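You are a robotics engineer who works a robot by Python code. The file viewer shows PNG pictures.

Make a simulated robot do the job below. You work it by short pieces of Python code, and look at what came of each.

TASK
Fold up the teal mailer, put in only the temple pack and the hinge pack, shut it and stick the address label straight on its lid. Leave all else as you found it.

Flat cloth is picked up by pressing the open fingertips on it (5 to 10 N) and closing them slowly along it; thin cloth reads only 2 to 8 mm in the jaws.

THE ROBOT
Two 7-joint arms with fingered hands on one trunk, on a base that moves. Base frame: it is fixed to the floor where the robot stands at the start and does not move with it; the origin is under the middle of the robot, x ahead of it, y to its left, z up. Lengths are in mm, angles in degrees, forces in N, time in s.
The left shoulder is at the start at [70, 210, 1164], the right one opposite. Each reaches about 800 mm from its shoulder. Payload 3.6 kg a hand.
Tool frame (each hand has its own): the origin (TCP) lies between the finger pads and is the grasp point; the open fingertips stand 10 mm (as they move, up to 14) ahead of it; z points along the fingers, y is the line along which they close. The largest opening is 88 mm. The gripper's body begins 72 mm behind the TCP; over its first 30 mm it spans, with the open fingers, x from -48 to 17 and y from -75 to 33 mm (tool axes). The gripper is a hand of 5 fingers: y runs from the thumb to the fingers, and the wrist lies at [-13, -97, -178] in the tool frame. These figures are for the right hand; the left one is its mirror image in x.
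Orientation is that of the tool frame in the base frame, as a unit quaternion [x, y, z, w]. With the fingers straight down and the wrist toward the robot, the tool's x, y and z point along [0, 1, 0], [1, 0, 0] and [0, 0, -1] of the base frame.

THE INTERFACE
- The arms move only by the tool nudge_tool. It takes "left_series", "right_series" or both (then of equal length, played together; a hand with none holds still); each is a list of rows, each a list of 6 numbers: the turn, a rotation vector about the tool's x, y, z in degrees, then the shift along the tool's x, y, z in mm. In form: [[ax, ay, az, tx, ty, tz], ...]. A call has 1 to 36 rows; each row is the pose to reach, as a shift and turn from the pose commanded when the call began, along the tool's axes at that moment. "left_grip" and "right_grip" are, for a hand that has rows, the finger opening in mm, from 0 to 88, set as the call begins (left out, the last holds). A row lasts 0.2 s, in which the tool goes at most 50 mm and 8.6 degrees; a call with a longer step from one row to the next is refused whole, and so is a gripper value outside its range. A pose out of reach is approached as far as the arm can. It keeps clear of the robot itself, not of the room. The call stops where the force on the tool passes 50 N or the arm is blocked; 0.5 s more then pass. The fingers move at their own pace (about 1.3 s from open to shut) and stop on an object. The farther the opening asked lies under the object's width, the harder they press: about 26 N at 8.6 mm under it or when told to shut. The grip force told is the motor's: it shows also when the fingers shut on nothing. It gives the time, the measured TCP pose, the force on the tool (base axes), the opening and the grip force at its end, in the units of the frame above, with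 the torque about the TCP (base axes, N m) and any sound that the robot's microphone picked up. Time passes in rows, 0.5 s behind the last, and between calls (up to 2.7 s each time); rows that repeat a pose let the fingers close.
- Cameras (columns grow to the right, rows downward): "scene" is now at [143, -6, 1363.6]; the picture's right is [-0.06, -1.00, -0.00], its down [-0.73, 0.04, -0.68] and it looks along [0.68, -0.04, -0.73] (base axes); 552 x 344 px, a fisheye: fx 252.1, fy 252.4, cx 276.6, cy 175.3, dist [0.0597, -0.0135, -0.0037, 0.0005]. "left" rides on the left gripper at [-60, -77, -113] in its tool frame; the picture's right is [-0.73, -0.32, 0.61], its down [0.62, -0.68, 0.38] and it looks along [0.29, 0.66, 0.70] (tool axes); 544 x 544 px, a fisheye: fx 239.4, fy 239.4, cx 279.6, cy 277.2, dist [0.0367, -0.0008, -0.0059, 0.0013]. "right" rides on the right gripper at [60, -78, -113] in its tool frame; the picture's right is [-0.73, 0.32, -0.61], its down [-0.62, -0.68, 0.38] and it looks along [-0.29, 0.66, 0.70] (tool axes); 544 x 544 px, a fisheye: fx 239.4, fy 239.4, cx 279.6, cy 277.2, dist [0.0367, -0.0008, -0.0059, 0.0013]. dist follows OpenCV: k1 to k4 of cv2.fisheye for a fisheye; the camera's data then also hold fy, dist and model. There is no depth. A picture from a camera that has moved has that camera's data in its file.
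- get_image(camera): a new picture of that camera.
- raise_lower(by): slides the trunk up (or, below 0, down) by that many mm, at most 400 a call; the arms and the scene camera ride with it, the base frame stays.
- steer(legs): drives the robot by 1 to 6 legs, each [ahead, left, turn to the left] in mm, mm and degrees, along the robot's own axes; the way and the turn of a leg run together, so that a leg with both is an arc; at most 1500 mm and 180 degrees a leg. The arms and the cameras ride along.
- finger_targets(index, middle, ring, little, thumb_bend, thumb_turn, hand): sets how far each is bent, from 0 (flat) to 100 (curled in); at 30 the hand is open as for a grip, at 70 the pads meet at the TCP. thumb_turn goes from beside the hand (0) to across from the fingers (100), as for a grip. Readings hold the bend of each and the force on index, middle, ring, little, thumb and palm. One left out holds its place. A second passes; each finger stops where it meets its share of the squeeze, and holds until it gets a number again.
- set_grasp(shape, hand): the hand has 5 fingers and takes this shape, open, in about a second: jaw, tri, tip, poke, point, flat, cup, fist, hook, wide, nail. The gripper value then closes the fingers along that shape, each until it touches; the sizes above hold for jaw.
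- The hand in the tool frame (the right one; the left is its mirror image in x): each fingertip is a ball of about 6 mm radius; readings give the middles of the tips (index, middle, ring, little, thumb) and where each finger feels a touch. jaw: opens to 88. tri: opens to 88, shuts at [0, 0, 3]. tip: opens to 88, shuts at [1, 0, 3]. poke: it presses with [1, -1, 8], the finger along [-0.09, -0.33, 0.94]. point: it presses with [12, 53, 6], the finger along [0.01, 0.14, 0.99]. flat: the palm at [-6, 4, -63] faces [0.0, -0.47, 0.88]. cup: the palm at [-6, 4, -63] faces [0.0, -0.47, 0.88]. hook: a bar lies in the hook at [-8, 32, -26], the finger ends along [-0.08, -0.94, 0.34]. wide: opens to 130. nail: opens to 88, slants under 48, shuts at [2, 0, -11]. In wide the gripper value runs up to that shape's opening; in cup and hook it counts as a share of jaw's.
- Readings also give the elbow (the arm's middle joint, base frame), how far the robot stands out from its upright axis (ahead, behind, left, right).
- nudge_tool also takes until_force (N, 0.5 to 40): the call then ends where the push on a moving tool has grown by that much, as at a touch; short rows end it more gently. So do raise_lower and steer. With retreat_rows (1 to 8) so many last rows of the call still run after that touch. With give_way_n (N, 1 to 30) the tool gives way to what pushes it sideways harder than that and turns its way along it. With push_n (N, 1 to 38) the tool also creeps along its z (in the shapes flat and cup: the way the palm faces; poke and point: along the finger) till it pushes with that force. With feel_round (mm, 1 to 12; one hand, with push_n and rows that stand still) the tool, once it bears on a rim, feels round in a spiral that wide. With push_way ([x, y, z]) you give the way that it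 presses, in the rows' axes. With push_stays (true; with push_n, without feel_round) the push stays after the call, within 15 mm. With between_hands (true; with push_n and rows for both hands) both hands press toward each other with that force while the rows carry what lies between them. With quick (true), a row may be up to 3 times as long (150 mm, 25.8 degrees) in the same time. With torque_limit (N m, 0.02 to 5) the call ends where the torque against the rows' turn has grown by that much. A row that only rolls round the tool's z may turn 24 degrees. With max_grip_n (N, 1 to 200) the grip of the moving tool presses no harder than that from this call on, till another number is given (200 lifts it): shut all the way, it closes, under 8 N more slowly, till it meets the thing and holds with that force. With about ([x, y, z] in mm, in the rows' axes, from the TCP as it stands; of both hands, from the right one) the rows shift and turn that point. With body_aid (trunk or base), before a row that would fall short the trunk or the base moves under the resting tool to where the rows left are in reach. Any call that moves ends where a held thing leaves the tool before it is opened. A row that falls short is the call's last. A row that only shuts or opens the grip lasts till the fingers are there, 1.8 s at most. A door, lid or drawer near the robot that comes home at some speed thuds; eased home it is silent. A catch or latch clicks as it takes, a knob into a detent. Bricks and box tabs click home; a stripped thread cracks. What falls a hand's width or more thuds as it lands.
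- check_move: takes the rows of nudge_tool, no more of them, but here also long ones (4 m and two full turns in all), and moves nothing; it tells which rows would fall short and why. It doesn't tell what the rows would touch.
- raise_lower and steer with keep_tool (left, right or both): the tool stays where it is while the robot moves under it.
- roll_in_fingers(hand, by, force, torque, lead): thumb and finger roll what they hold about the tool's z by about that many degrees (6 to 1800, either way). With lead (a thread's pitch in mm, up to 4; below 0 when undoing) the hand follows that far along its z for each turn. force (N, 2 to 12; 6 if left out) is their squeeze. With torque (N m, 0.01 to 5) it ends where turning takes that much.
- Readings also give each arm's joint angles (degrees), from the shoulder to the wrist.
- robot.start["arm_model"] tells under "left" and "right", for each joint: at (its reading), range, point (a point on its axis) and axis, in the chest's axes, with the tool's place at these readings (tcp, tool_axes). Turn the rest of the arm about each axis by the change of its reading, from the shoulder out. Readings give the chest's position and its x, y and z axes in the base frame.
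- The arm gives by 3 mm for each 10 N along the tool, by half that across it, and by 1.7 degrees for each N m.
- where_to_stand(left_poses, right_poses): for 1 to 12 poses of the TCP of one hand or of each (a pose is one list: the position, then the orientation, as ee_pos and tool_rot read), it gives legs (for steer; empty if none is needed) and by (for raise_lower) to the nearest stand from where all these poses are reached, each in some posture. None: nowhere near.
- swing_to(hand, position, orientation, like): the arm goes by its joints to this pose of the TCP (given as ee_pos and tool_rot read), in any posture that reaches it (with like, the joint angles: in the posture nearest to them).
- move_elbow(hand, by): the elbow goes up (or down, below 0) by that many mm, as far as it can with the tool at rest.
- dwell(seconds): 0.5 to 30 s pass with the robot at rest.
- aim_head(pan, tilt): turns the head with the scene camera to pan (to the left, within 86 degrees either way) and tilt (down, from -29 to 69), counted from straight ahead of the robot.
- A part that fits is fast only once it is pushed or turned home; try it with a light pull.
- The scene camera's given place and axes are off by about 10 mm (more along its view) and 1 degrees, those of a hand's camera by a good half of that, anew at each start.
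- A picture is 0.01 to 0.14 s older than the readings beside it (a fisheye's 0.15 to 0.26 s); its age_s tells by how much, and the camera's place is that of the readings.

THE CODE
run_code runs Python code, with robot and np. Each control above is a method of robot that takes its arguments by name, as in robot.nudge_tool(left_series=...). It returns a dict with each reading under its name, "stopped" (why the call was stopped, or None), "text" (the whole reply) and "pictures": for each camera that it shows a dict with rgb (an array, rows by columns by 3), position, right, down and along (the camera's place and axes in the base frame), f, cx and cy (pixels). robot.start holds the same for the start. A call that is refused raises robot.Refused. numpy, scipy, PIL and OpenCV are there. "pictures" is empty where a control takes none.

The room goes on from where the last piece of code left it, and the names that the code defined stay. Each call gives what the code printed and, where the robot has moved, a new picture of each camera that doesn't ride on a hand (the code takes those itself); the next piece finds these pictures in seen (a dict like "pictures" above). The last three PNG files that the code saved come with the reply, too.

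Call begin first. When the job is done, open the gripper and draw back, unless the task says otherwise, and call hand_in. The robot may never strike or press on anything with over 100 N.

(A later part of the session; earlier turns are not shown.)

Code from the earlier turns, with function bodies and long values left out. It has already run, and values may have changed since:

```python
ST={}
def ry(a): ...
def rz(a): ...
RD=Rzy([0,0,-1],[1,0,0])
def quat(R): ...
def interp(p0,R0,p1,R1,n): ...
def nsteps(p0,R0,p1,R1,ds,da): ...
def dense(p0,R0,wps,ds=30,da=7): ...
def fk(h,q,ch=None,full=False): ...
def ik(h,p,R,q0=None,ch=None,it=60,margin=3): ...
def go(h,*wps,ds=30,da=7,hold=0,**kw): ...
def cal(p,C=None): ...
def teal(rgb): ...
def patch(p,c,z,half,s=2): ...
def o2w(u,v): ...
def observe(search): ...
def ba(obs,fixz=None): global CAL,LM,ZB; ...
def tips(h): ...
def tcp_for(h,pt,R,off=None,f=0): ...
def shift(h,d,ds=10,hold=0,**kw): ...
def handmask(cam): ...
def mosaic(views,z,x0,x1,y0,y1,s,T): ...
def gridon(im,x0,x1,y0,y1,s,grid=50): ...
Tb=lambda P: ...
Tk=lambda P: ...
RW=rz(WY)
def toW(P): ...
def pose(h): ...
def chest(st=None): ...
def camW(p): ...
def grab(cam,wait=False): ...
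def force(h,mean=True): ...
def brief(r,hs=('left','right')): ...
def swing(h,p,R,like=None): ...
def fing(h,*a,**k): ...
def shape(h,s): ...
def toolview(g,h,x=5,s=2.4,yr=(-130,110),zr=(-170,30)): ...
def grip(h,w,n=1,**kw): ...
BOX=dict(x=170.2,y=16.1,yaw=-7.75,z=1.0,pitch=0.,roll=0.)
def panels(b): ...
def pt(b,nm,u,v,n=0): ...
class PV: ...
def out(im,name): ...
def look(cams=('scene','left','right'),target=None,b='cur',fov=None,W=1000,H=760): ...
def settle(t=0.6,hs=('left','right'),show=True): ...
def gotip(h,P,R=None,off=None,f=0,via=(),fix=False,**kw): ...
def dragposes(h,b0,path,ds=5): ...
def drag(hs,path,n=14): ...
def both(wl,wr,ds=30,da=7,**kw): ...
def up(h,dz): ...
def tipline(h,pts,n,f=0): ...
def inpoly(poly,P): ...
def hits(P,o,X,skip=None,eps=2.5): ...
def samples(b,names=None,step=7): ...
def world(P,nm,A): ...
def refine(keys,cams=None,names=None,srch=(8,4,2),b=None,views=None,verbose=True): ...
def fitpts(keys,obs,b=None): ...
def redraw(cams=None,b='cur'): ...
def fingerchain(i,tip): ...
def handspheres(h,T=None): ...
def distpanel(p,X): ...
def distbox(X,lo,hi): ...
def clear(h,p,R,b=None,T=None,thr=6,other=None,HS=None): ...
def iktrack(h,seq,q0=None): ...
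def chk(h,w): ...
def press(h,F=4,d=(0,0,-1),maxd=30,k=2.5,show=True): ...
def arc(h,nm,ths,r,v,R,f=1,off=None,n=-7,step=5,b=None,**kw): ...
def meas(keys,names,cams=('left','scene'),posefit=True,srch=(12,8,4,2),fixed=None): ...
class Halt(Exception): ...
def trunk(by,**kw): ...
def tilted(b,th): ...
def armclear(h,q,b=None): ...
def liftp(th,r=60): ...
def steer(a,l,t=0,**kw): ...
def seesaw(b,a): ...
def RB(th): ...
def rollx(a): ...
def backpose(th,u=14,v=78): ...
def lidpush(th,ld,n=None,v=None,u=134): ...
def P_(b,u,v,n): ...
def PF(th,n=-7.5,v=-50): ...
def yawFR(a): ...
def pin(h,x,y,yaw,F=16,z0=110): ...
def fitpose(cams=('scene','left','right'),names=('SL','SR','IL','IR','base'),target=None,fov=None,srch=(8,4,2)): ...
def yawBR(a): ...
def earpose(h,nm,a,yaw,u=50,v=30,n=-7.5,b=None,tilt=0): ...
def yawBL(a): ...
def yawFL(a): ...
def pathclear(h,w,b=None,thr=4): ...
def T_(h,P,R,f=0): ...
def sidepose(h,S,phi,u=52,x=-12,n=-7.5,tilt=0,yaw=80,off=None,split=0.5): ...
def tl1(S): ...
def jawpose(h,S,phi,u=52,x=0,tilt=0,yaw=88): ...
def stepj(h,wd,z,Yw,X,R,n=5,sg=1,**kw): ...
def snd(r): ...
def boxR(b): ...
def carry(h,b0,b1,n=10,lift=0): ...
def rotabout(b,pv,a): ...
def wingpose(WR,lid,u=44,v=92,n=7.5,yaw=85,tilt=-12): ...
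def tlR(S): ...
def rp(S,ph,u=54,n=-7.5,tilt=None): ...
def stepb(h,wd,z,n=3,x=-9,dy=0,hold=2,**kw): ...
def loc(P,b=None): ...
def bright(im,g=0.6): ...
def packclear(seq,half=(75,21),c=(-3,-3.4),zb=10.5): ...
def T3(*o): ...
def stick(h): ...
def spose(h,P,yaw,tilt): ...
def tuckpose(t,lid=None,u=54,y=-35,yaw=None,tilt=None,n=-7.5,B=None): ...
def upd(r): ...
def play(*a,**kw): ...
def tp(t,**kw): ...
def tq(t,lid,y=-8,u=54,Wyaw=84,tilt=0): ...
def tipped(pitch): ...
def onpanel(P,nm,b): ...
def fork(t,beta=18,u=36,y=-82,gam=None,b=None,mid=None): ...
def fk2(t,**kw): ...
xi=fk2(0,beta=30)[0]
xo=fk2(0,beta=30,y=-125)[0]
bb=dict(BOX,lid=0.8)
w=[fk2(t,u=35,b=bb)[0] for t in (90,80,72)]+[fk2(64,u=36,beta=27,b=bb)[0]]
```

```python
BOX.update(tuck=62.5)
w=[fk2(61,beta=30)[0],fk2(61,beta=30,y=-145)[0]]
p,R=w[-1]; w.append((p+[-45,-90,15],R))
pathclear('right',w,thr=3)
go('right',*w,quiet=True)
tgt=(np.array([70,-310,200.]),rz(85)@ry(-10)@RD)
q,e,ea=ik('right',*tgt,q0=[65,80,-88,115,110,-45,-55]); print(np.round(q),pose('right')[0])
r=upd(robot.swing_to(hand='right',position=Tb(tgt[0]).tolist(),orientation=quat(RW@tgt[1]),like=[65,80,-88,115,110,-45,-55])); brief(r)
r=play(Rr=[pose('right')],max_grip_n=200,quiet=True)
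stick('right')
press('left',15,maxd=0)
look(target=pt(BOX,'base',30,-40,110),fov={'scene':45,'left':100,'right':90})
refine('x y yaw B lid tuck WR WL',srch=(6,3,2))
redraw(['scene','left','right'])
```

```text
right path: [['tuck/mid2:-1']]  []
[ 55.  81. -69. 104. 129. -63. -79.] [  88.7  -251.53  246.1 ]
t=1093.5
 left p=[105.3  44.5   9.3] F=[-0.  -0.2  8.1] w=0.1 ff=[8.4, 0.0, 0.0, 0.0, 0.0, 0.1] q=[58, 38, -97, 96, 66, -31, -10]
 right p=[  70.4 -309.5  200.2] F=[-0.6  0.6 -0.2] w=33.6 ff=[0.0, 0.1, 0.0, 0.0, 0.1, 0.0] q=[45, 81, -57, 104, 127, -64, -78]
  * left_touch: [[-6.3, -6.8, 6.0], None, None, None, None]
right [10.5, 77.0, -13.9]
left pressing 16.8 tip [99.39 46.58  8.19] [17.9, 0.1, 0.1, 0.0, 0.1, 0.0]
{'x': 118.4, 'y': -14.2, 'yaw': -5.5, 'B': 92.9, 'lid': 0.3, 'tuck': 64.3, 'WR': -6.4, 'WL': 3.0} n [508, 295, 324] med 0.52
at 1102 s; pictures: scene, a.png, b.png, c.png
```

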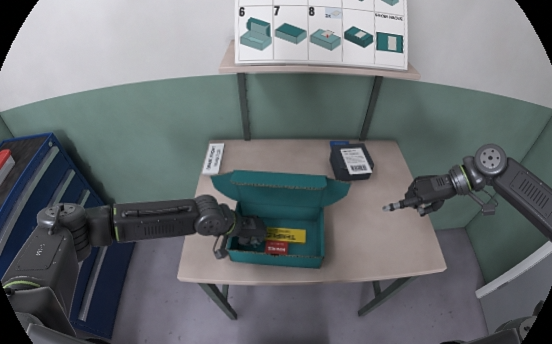

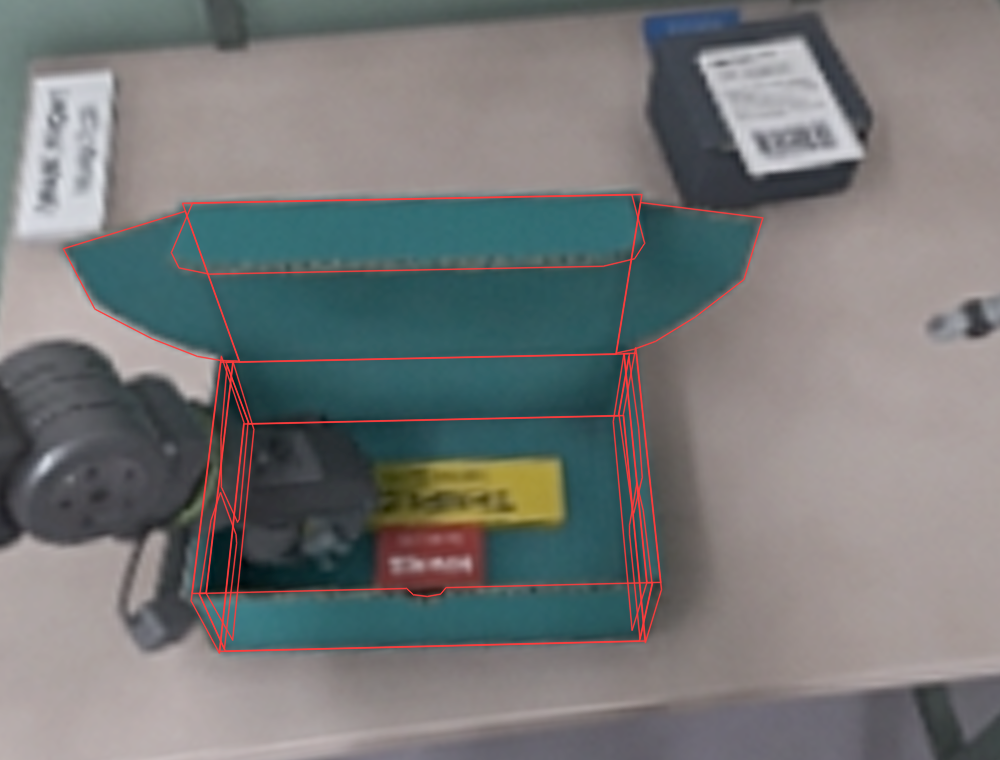

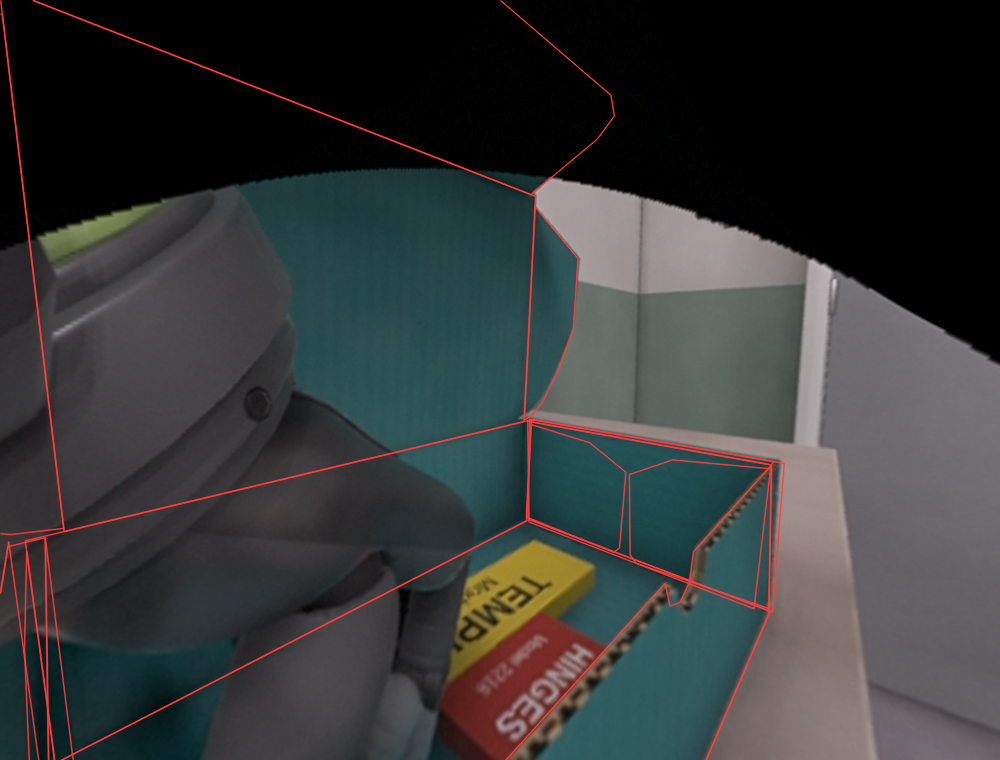

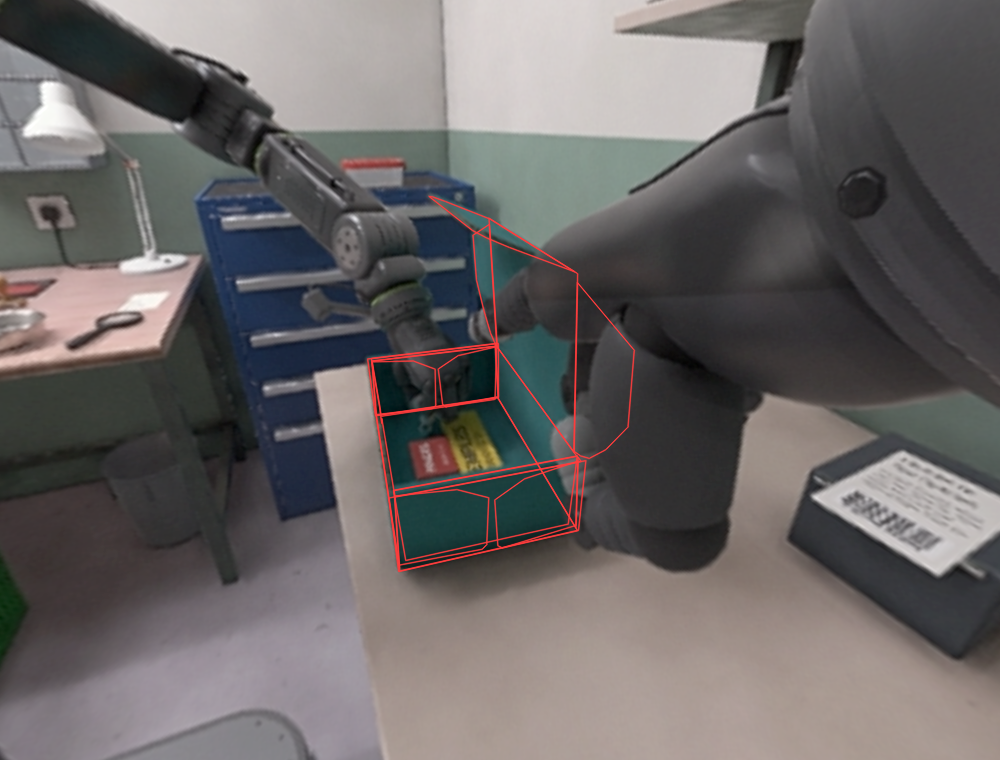

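```python
fing('right',index=0); print(ST['right_fingertips'][0])
def wp(h,W,lid=None,u=47,v=54,n=-7.5,yaw=None,tilt=-8):
    s='L' if h=='left' else 'R'; sg=-1 if h=='left' else 1
    lid=LID0+np.interp(W,[-5,15,40,75,100,125],[0,6,7,3,0,-2]) if lid is None else lid
    b=dict(BOX,lid=lid,**{'W'+s:W}); yaw=np.interp(W,[-10,30,90,125],[108,104,90,82]) if yaw is None else yaw
    return spose(h,pt(b,'W'+s,u,v,n),sg*yaw,tilt),b
LID0=BOX['lid']; q=None
for W in (-25,-6,10,30,55,90,122):
    x,b=wp('right',W); q,e,ea=ik('right',*x,q0=q); print(W,np.round(x[0]),clear('right',*x,dict(b,WR=max(W,-6.4)),other=pose('left'),thr=10),np.round(q),round(e),armclear('right',q,b),clear('left',*pose('left'),b,thr=5))
x0=wp('right',-25)[0]; wr=[(x0[0]+[-40,-70,15],rz(95)@ry(-8)@RD),(x0[0]+[0,-45,0],x0[1]),x0]
pathclear('right',wr,thr=10); chk('right',wr+[wp('right',W)[0] for W in range(-10,125,10)])
```

```text
[10.3, 80.9, -21.4]
-25 [ 225. -243.   98.] [] [  74.   32. -103.   38.  145.  -78. -112.] 0 ('shelf', 97) ['base/idx3:1', 'table/idx3:3']
-6 [ 209. -248.   97.] ['WR/idx3:1'] [  68.   38.  -87.   47.  130.  -78. -105.] 0 ('shelf', 107) ['base/idx3:1', 'table/idx3:3']
10 [ 190. -249.   96.] ['WR/idx3:1'] [ 63.  43. -79.  58. 124. -75. -99.] 0 ('shelf', 123) ['base/idx3:1', 'table/idx3:3']
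30 [ 170. -245.   93.] ['WR/idx3:1'] [ 59.  48. -76.  67. 122. -71. -94.] 0 ('shelf', 143) ['base/idx3:1', 'table/idx3:3']
55 [ 147. -234.   91.] ['WR/idx3:1'] [ 52.  53. -70.  79. 117. -64. -85.] 0 ('WR', 164) ['base/idx3:1', 'table/idx3:3']
90 [ 130. -209.   93.] ['WR/idx3:1'] [ 45.  56. -64.  91. 109. -56. -70.] 0 ('lid', 157) ['base/idx3:1', 'table/idx3:3']
122 [ 128. -183.   95.] ['WR/idx3:1'] [ 42.  55. -62.  97. 100. -49. -56.] 0 ('tuck', 134) ['base/idx3:1', 'table/idx3:3']
right path: []  []
every row is in reach
at 1104 s; pictures: scene
```

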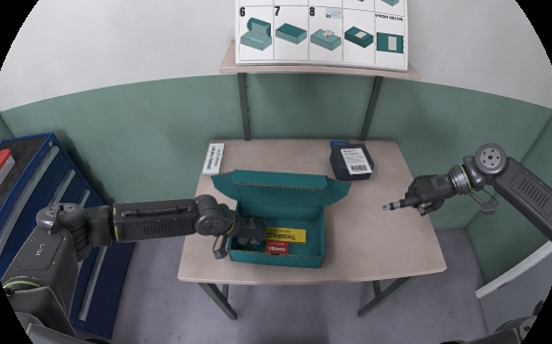

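```python
go('right',*wr,quiet=True)
r=go('right',*[wp('right',W)[0] for W in range(-15,56,5)],until_force=7)
settle()
BOX.update(WR=45,lid=8)
look(target=pt(BOX,'base',30,-60,110),fov={'scene':42,'left':100,'right':90})
refine('x y yaw lid WR',srch=(12,8,4,2))
redraw(['scene','left','right'])
```

```text
t=1111.0
 right p=[ 148.3 -233.9   88. ] F=[ 1.2 -1.4  0.2] w=68.7 ff=[2.2, 0.0, 0.1, 0.0, 0.0, 0.0] q=[78, 54, -109, 80, 142, -51, -97]
  * left_touch: [[-4.1, 5.3, 8.8], None, None, None, None]
  * right_touch: [[9.5, 88.7, -22.9], None, None, None, None]
t=1112.0
 left p=[104.8  42.1  10.5] Fm=[ 0.1 -0.1 19. ] w=0.1 ff=[19.3, 0.0, 0.0, 0.1, 0.0, 0.1] q=[58, 38, -96, 96, 66, -31, -10]
 right p=[ 146.5 -233.7   88.5] Fm=[-0.3 -0.3 -0.1] w=68.1 ff=[0.8, 0.0, 0.0, 0.0, 0.1, 0.0] q=[78, 54, -109, 80, 142, -51, -97]
  * left_touch: [[-3.4, 4.9, 8.5], None, None, None, None]
  * right_touch: [[2.1, 59.0, -44.4], None, None, None, None]
{'x': 120.8, 'y': -16.6, 'yaw': -5.6, 'lid': 11.8, 'WR': 45.2} n [427, 266, 172] med 0.54
at 1112 s; pictures: scene, a.png, b.png, c.png
```

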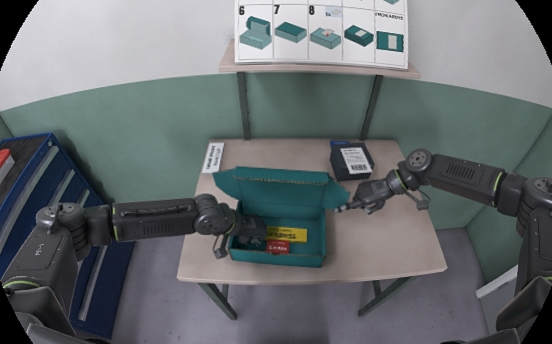

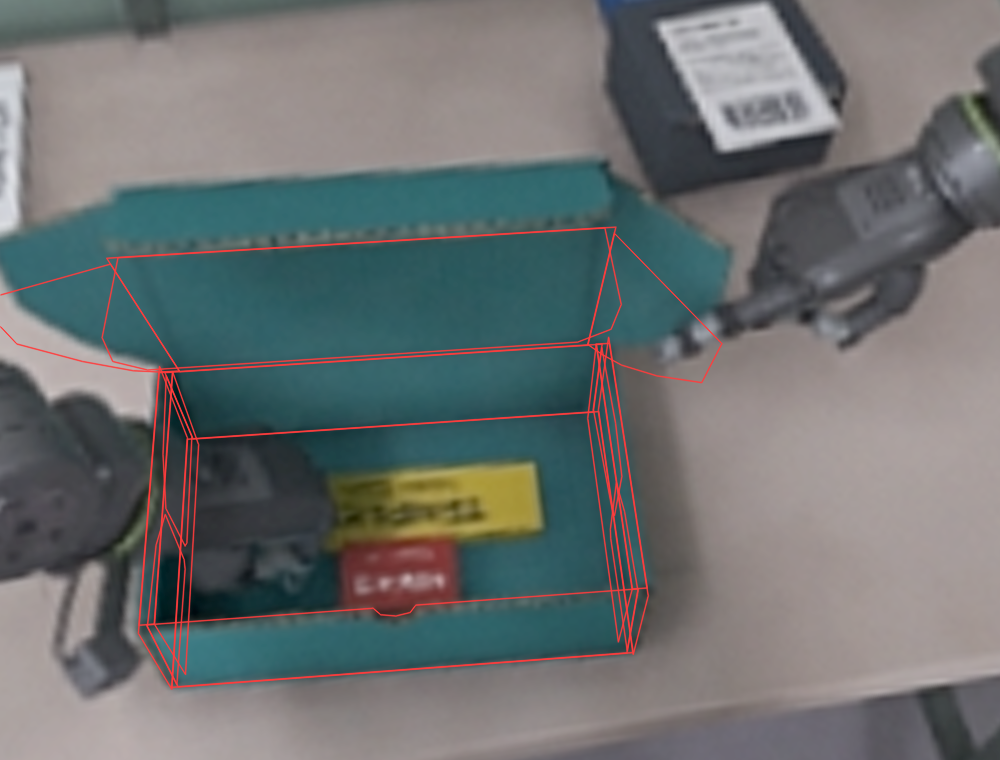

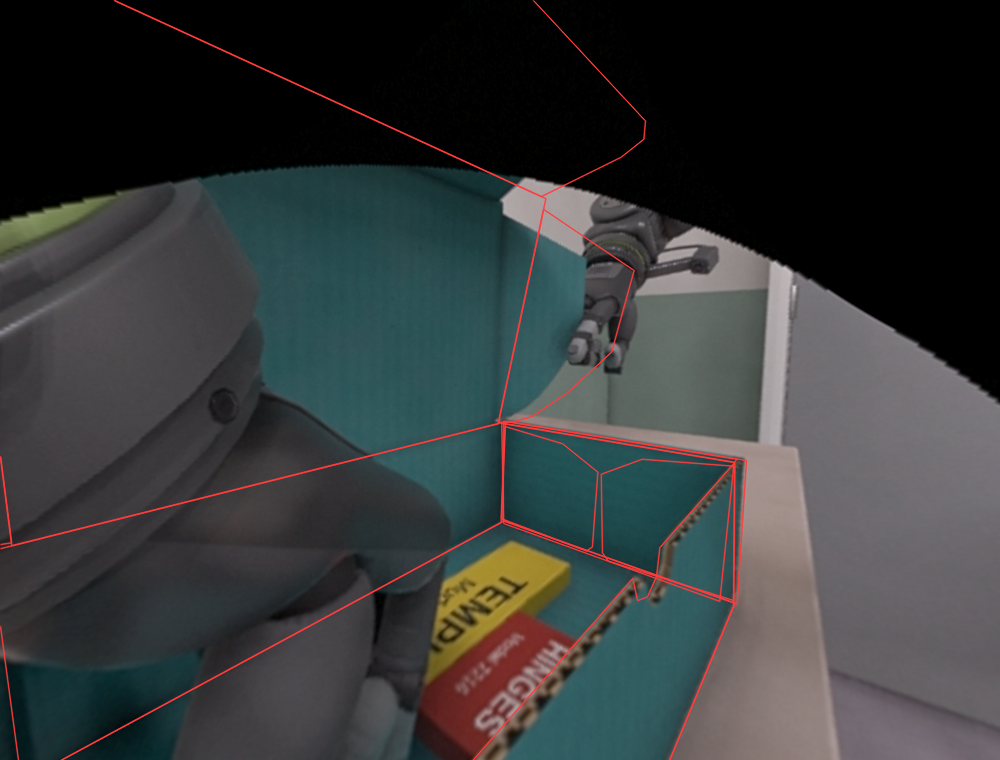

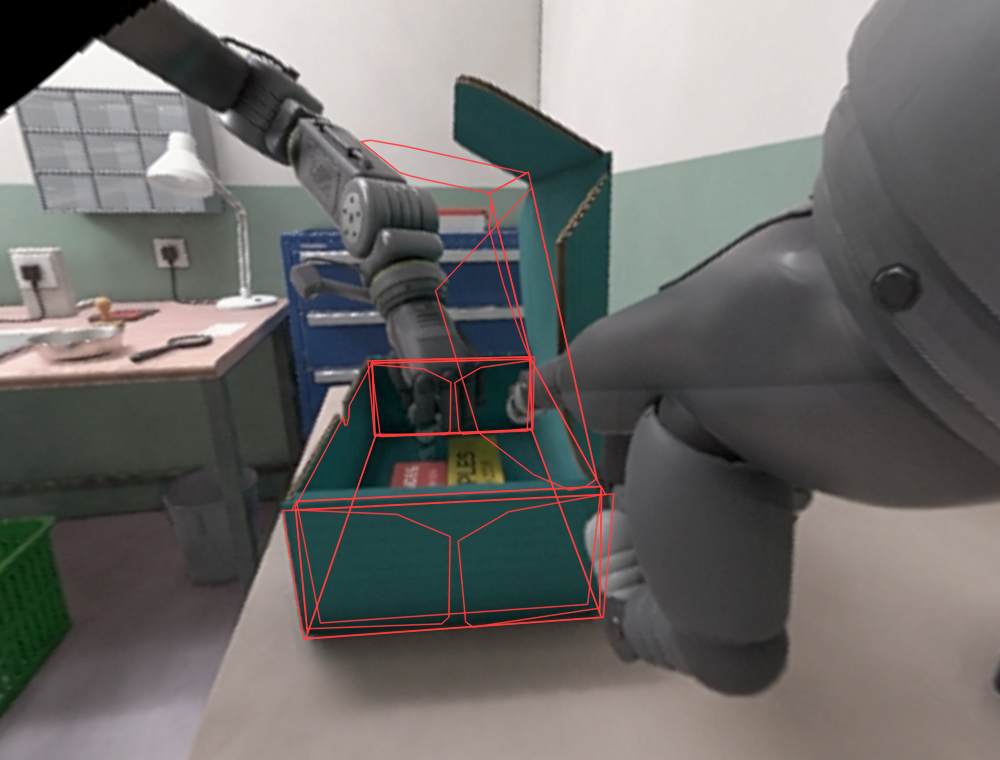

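```python
BOX.update(WR=26,lid=-2,x=119,y=-15)
refine('x y yaw lid WR',srch=(10,6,3))
p,R=pose('right'); eY=rz(BOX['yaw'])@np.array([0,1,0.]); eX=rz(BOX['yaw'])@np.array([1,0,0.])
go('right',p-8*eX,p-10*eX-50*eY,quiet=True,hold=1)
look(target=pt(BOX,'base',30,-60,110),fov={'scene':42,'left':100,'right':90})
refine('x y yaw lid WR B',srch=(6,3,2))
redraw(['scene','left','right'])
```

```text
{'x': 120.5, 'y': -16.7, 'yaw': -5.8, 'lid': -2.3, 'WR': 24.8} n [519, 330, 422] med 0.62
{'x': 121.6, 'y': -16.5, 'yaw': -5.7, 'lid': -3.1, 'WR': 26.9, 'B': 93.7} n [521, 307, 385] med 0.5
at 1114 s; pictures: scene, a.png, b.png, c.png
```

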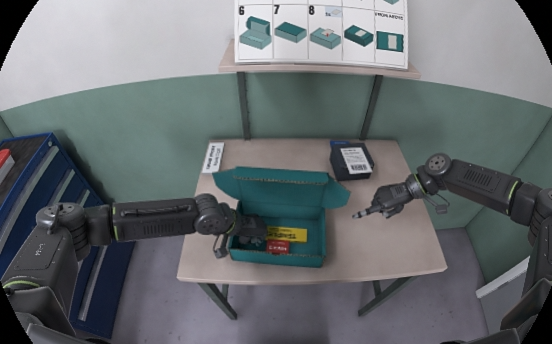

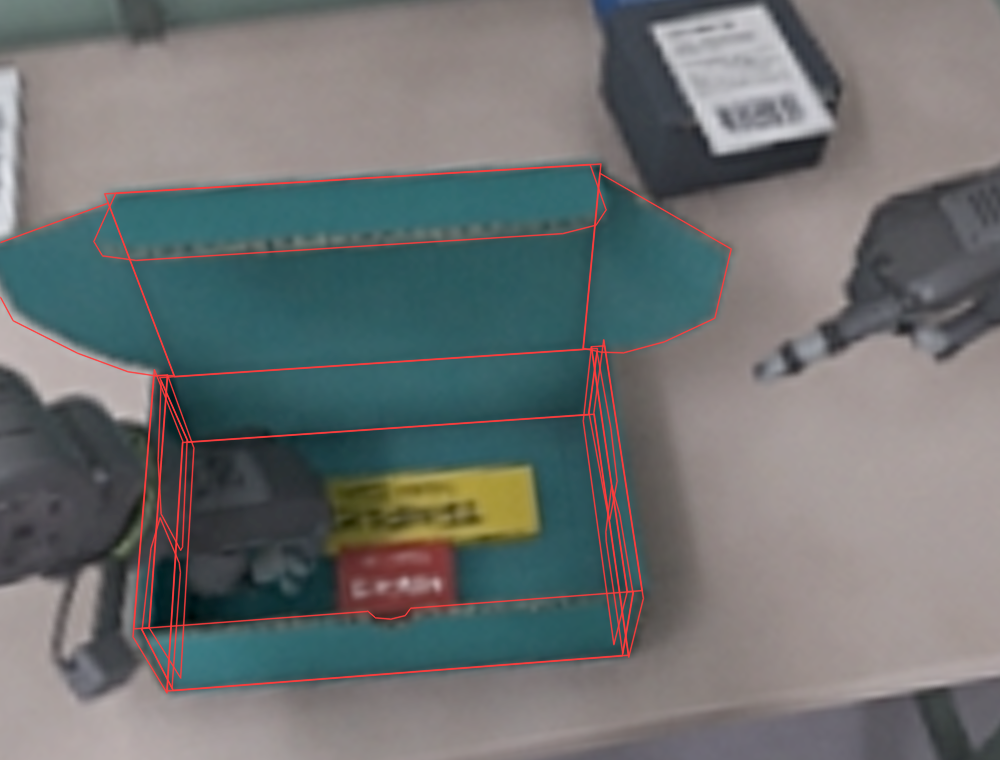

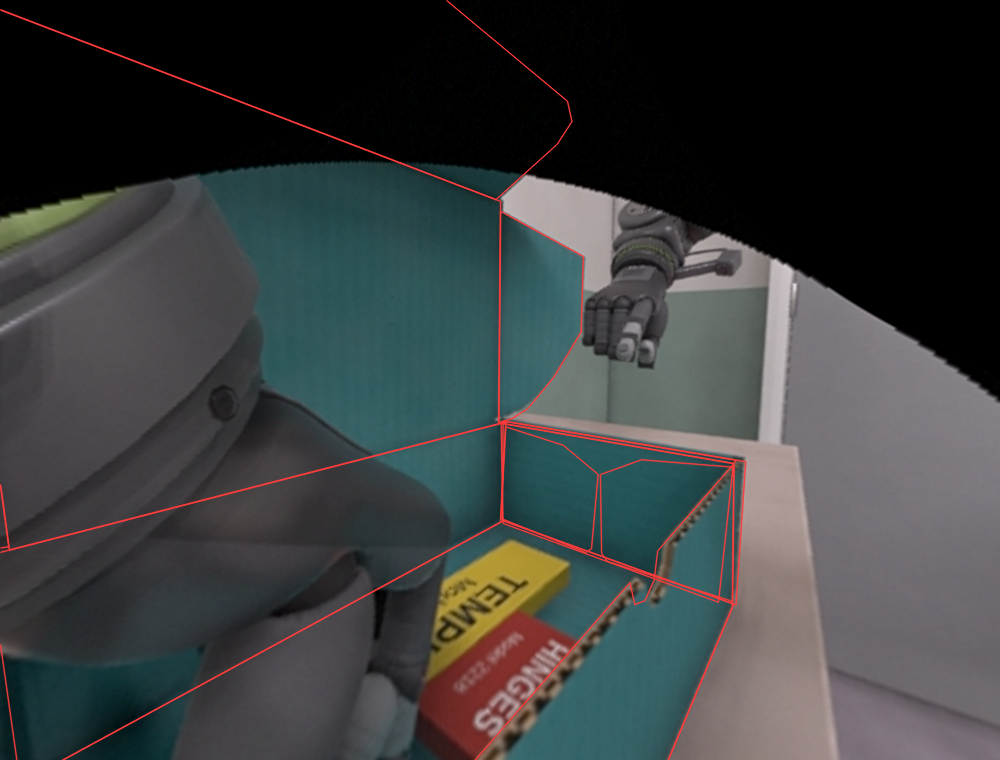

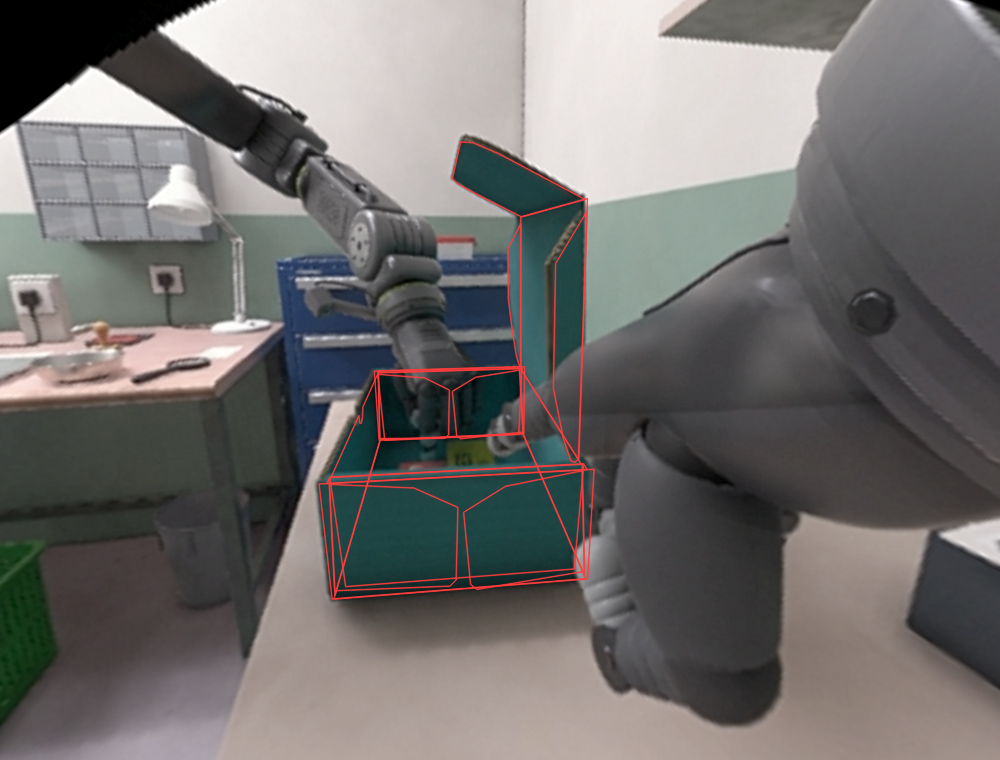

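```python
LID0=BOX['lid']
def wp2(h,W,**kw):
    kw.setdefault('lid',LID0+np.interp(W,[W0,W0+20,75,100,125],[0,4,2,0,-2])); kw.setdefault('u',43); kw.setdefault('v',82); return wp(h,W,**kw)
W0=27
x0=wp2('right',8)[0]; wr=[(x0[0]-45*eY,x0[1]),x0]
pathclear('right',wr,thr=6)
go('right',*wr,quiet=True)
r=go('right',*[wp2('right',W)[0] for W in range(20,96,5)],until_force=7)
BOX.update(WR=90,lid=LID0)
look(target=pt(BOX,'base',30,-60,110),fov={'scene':42,'left':100,'right':90})
refine('x y yaw lid WR',srch=(10,6,3))
redraw(['scene','left','right'])
print(onpanel(tips('right')[0],'WR',BOX))
```

```text
right path: []  []
t=1120.4
 right p=[ 137.4 -210.8  123.3] F=[-0.1 -2.   0.2] w=70.6 ff=[2.1, 0.0, 0.0, 0.0, 0.0, 0.0] q=[85, 59, -113, 95, 136, -40, -79]
  * left_touch: [[-4.3, 4.2, 8.8], None, None, None, None]
  * right_touch: [[5.7, 92.4, -26.1], None, None, None, None]
{'x': 121.0, 'y': -16.5, 'yaw': -5.4, 'lid': -1.2, 'WR': 85.4} n [463, 336, 327] med 0.7
[36.97 89.37 -0.19]
at 1122 s; pictures: scene, a.png, b.png, c.png
```

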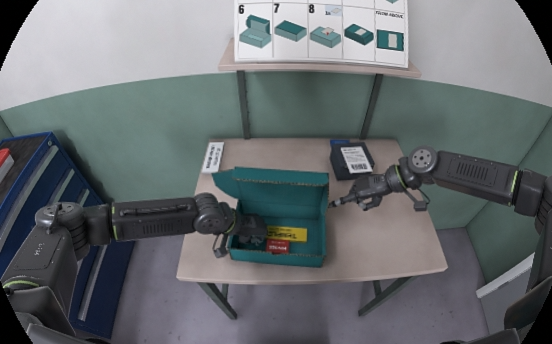

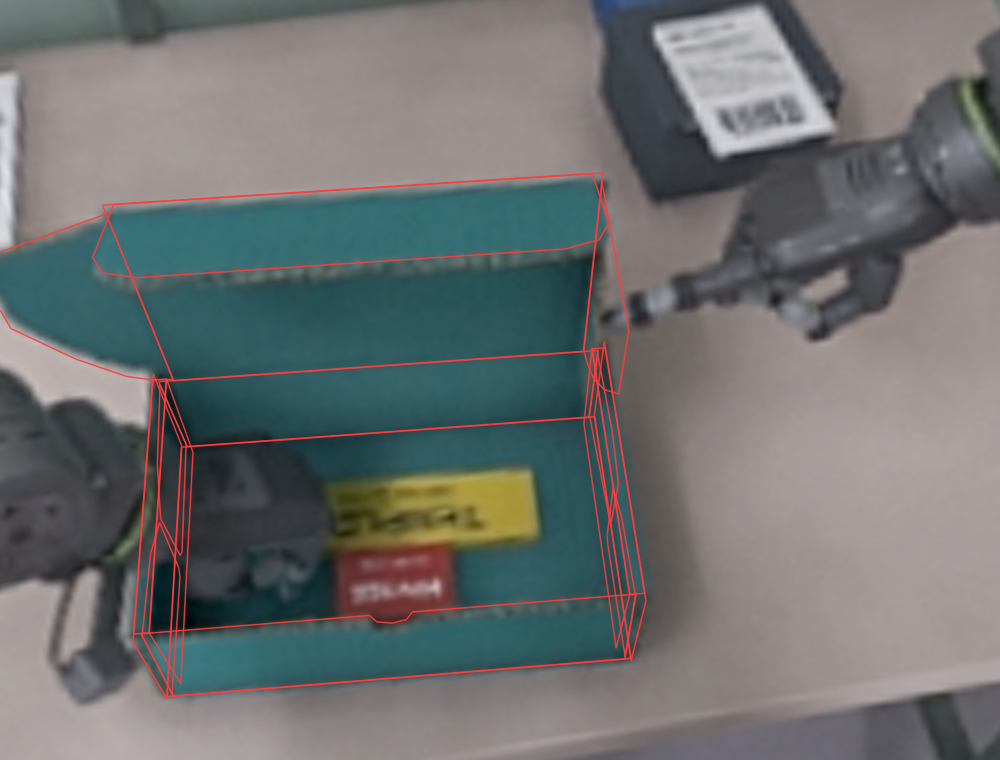

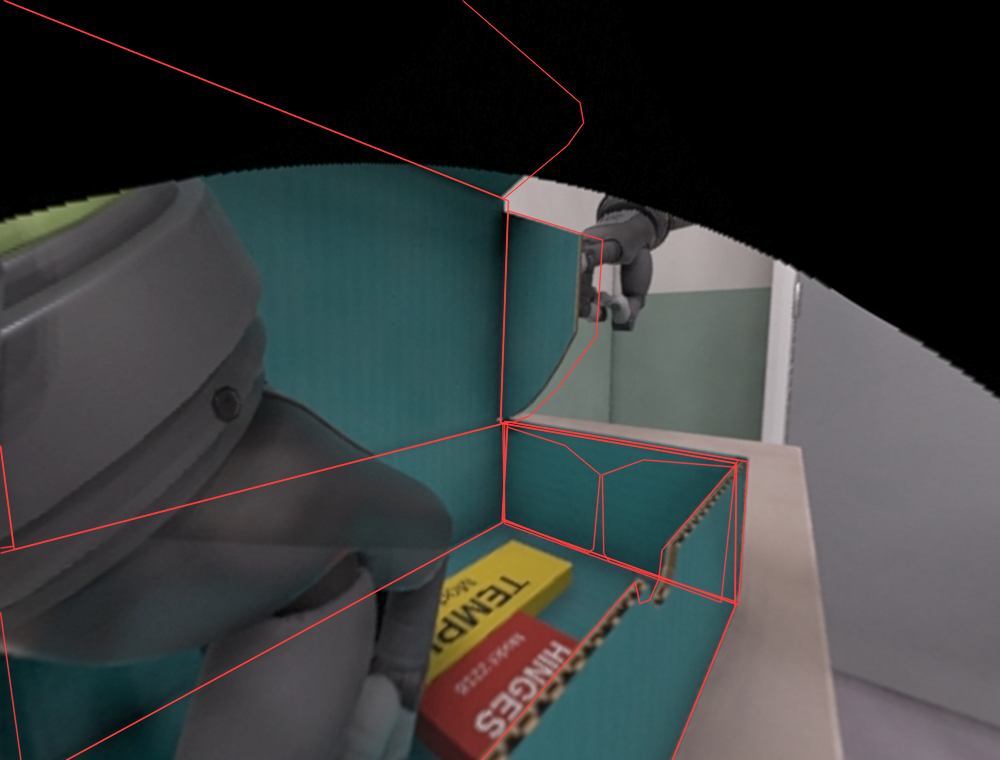

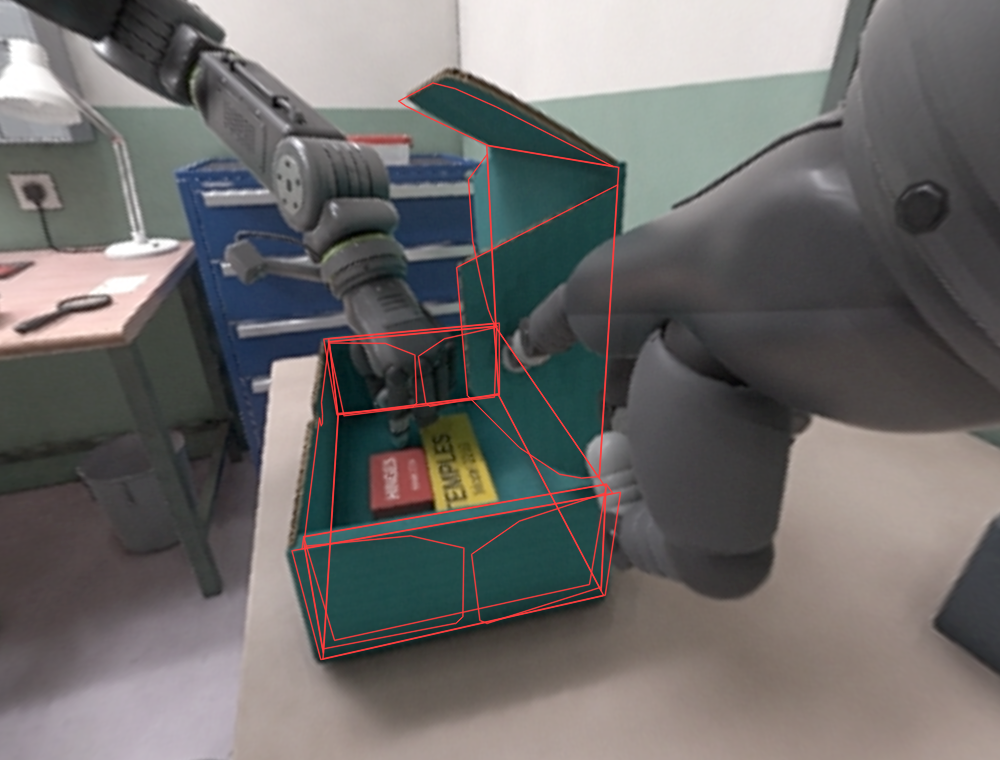

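```python
BOX.update(WR=98); refine('lid WR',srch=(5,3,2)); LID0=BOX['lid']
print(onpanel(tips('right')[0],'WR',BOX))
r=go('right',*[wp2('right',W,lid=LID0)[0] for W in (100,105,110,114)],until_force=7)
BOX.update(WR=118); look(cams=('left','scene'),target=pt(BOX,'base',30,-90,130),fov={'scene':30,'left':60}); refine('WR',cams=['left','scene'],srch=(8,4,2))
r=go('right',*[wp2('right',W,lid=LID0)[0] for W in (100,85,65)],hold=2,quiet=True)
BOX.update(WR=88)
look(target=pt(BOX,'base',30,-90,130),fov={'scene':30,'left':60,'right':90})
refine('lid WR',srch=(10,6,3,2))
redraw(['scene','left','right'])
```

```text
{'lid': -0.2, 'WR': 96.5} n [476, 265, 298] med 0.5
[34.7  90.   -7.12]
t=1124.0
 right p=[ 129.3 -191.4  122.1] F=[-1.  -0.4 -0.5] w=67.2 ff=[1.2, 0.1, 0.0, 0.0, 0.1, 0.0] q=[87, 59, -116, 101, 131, -33, -70]
  * left_touch: [[-4.5, 3.9, 9.3], None, None, None, None]
  * right_touch: [[2.0, 88.7, -20.9], None, None, None, None]
{'WR': 114.9} n [250, 376] med 0.75
{'lid': -5.6, 'WR': 88.7} n [315, 300, 261] med 0.77
at 1128 s; pictures: scene, a.png, b.png, c.png
```

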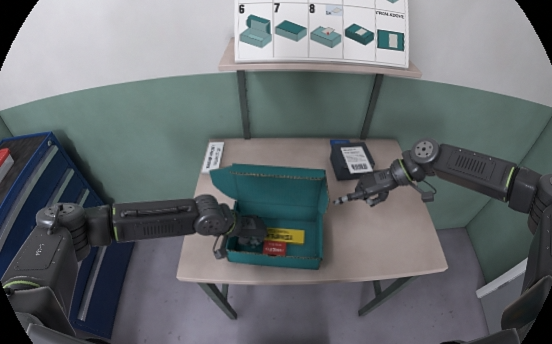

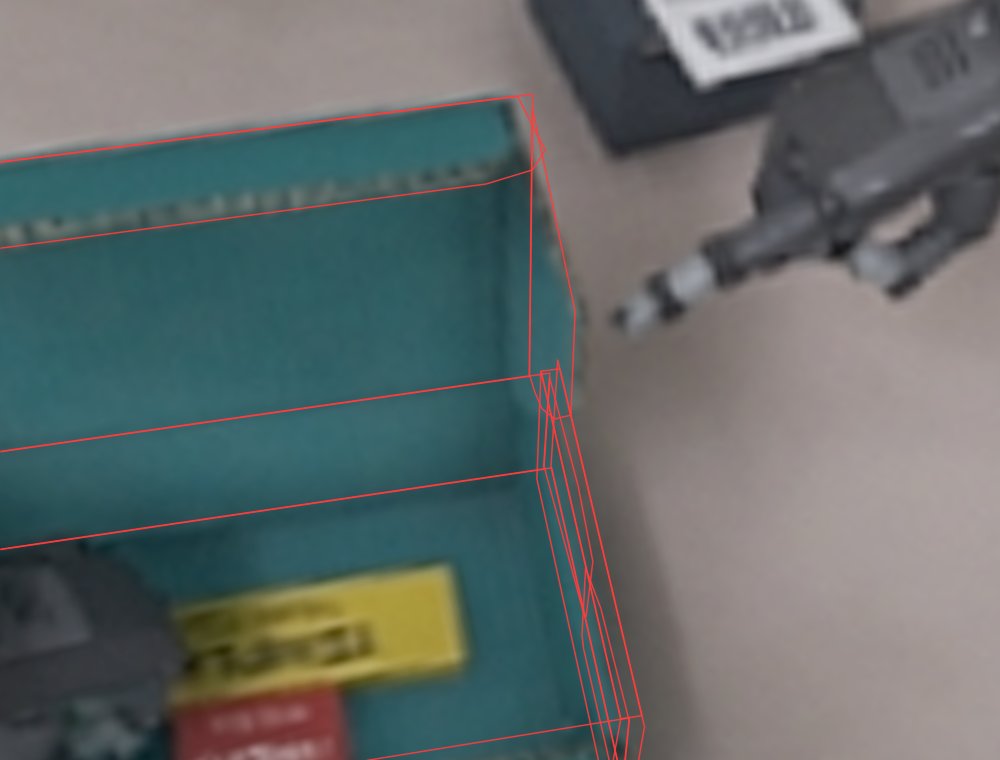

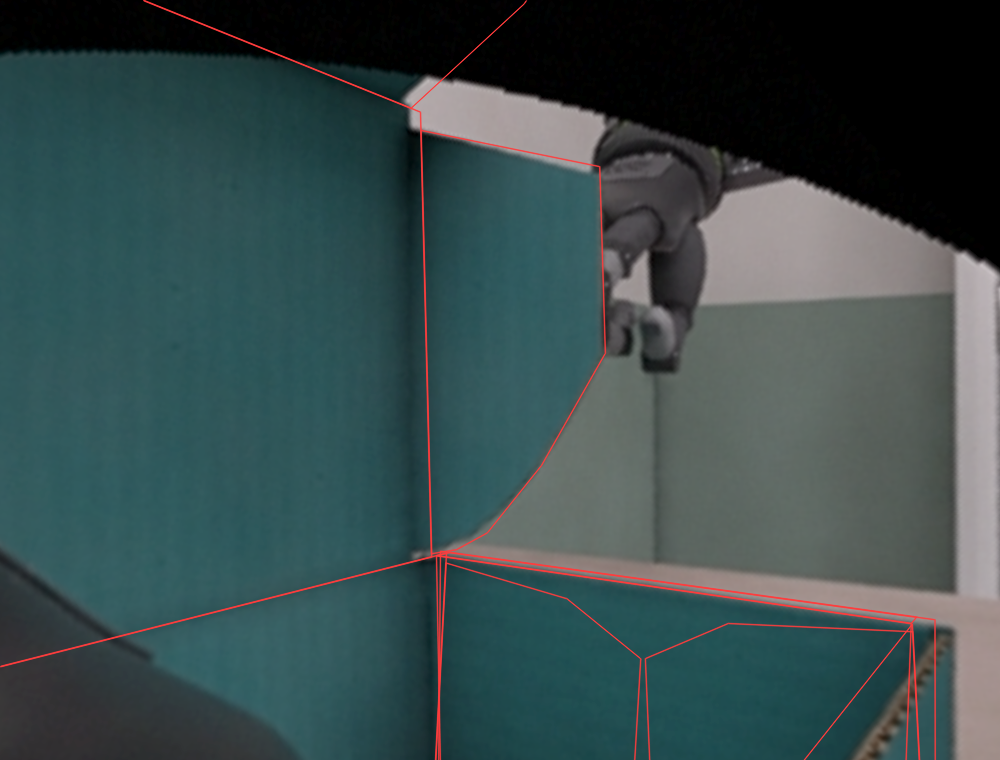

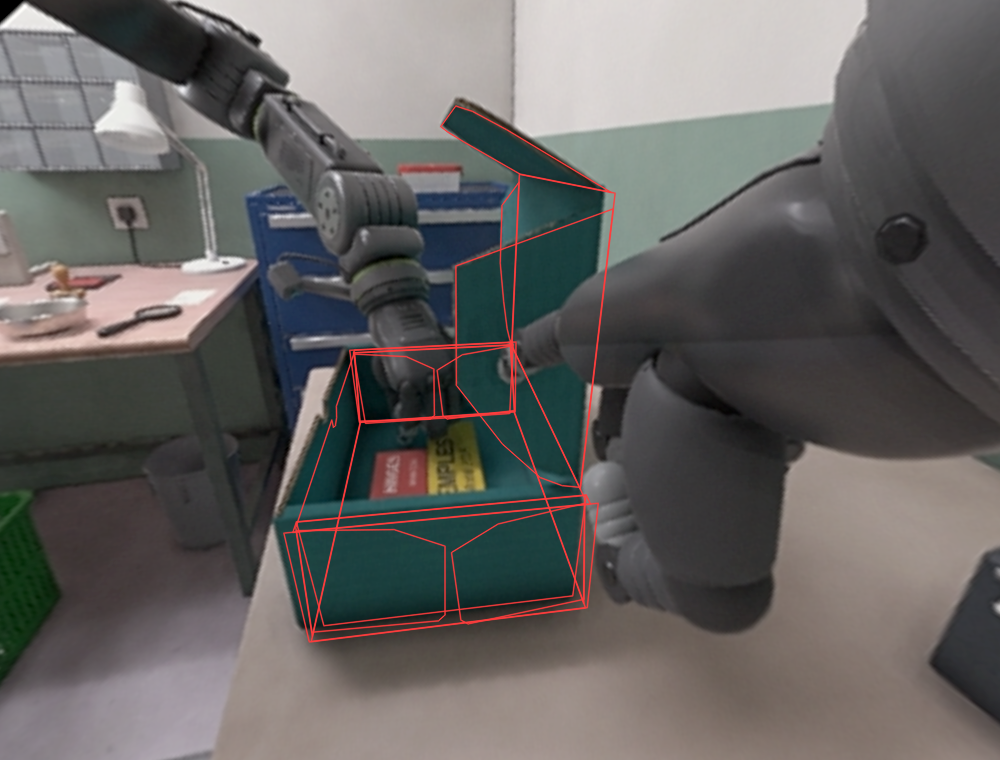

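```python
import inspect
print(BOX)
print(pose('left'),pose('right'))
```

```text
{'x': 120.99373773724868, 'y': -16.453353256808263, 'yaw': -5.372740534906345, 'z': 1, 'pitch': 0, 'roll': 0, 'F': 92.58387715780125, 'B': 93.72919725144617, 'FL': 90, 'FR': 90.01704339630247, 'BL': 90, 'BR': 87.26312014994977, 'lid': -5.608133934186367, 'tuck': 64.27993585325665, 'WL': 2.986527846229913, 'WR': 88.72695028622726, 'SL': 89.93535022760919, 'SR': 89.28911961669333, 'RL': 90, 'RR': 90, 'IL': 90, 'IR': 90}
(array([104.52,  44.33,   5.8 ]), array([[ 0.95,  0.33,  0.  ],
       [ 0.33, -0.95,  0.  ],
       [ 0.  , -0.  , -1.  ]])) (array([ 147.27, -229.56,  123.4 ]), array([[-1.  , -0.  ,  0.  ],
       [-0.  ,  0.99,  0.13],
       [-0.  ,  0.13, -0.99]]))
at 1128 s; pictures: none, as the robot has not moved
```

```python
look()
```

```text
at 1128 s; pictures: a.png, b.png, c.png
```

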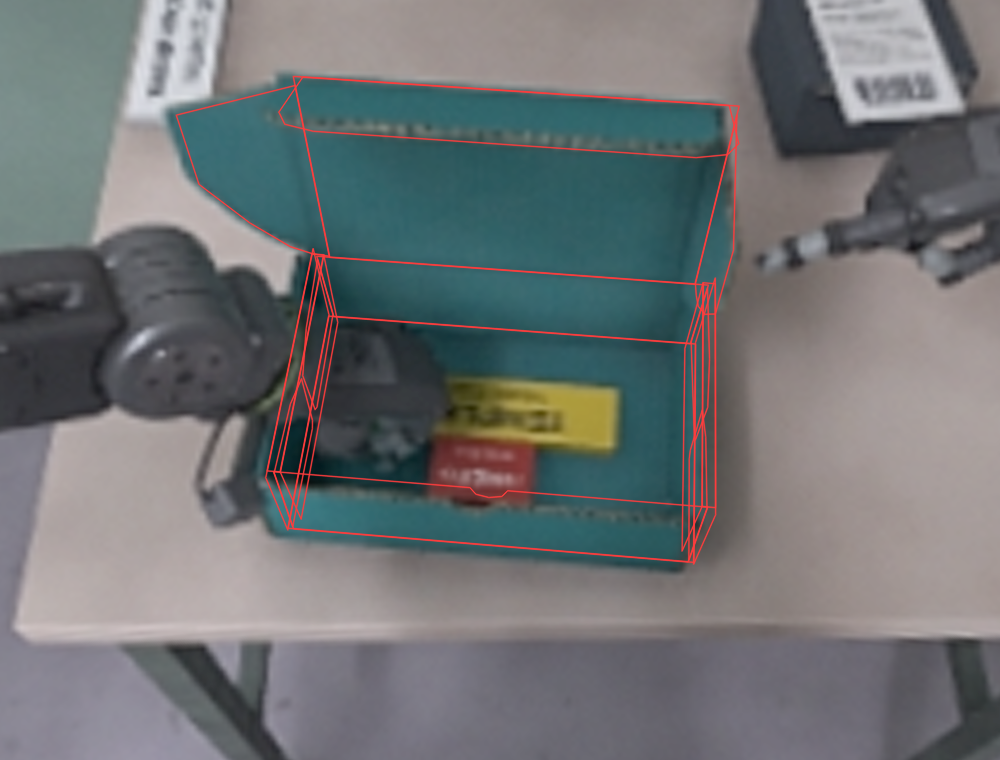

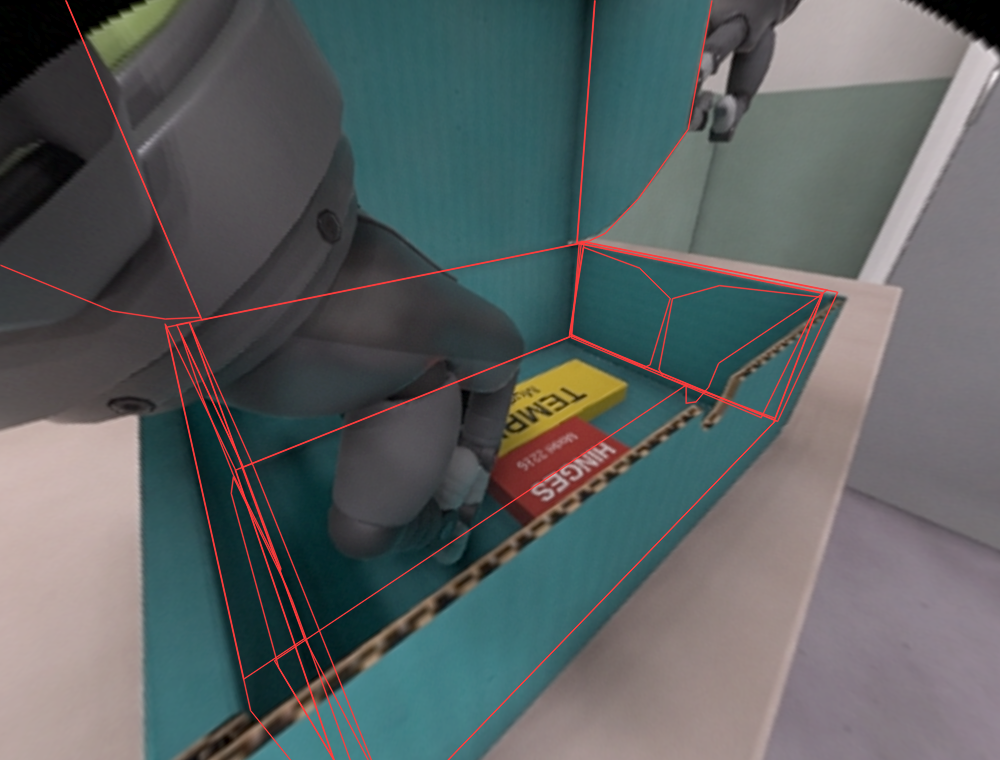

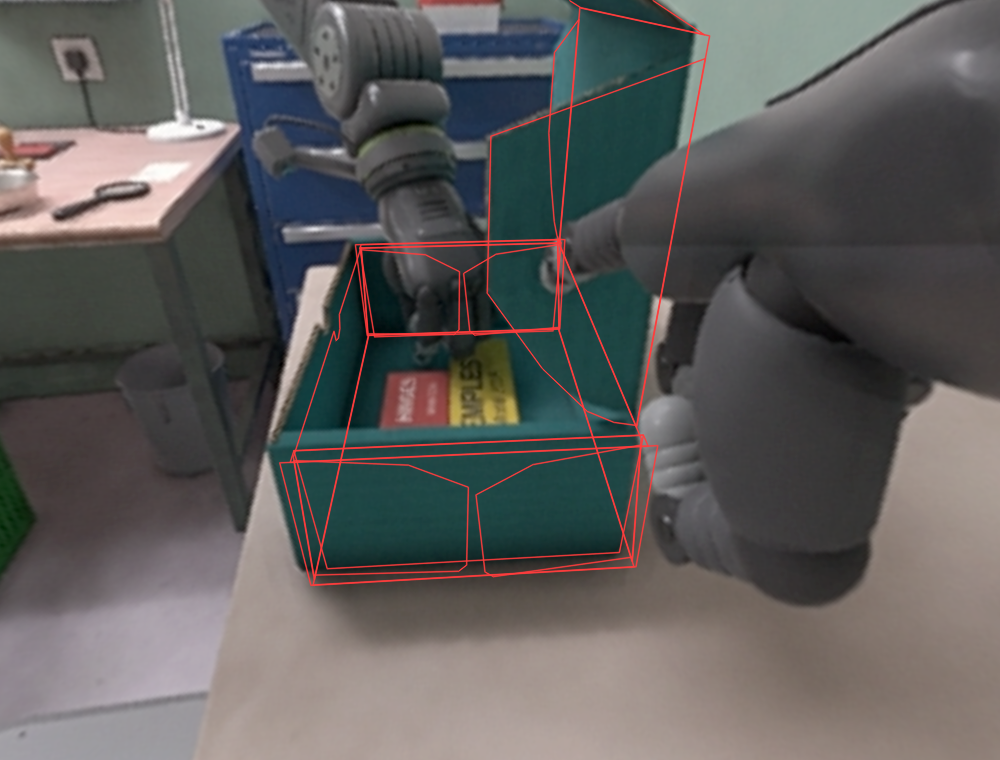

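```python
BOX.update(x=114,y=-9,lid=-4,WR=82)
refine('x y yaw',srch=(8,5,3))
refine('x y yaw lid WR B F tuck WL',srch=(6,4,2))
redraw()
```

```text
{'x': 116.3, 'y': -7.1, 'yaw': -5.5} n [385, 342, 286] med 0.58
{'x': 116.3, 'y': -7.3, 'yaw': -5.7, 'lid': -3.7, 'WR': 80.9, 'B': 91.1, 'F': 90.4, 'tuck': 73.1, 'WL': 1.2} n [467, 382, 279] med 0.55
at 1128 s; pictures: a.png, b.png, c.png
```

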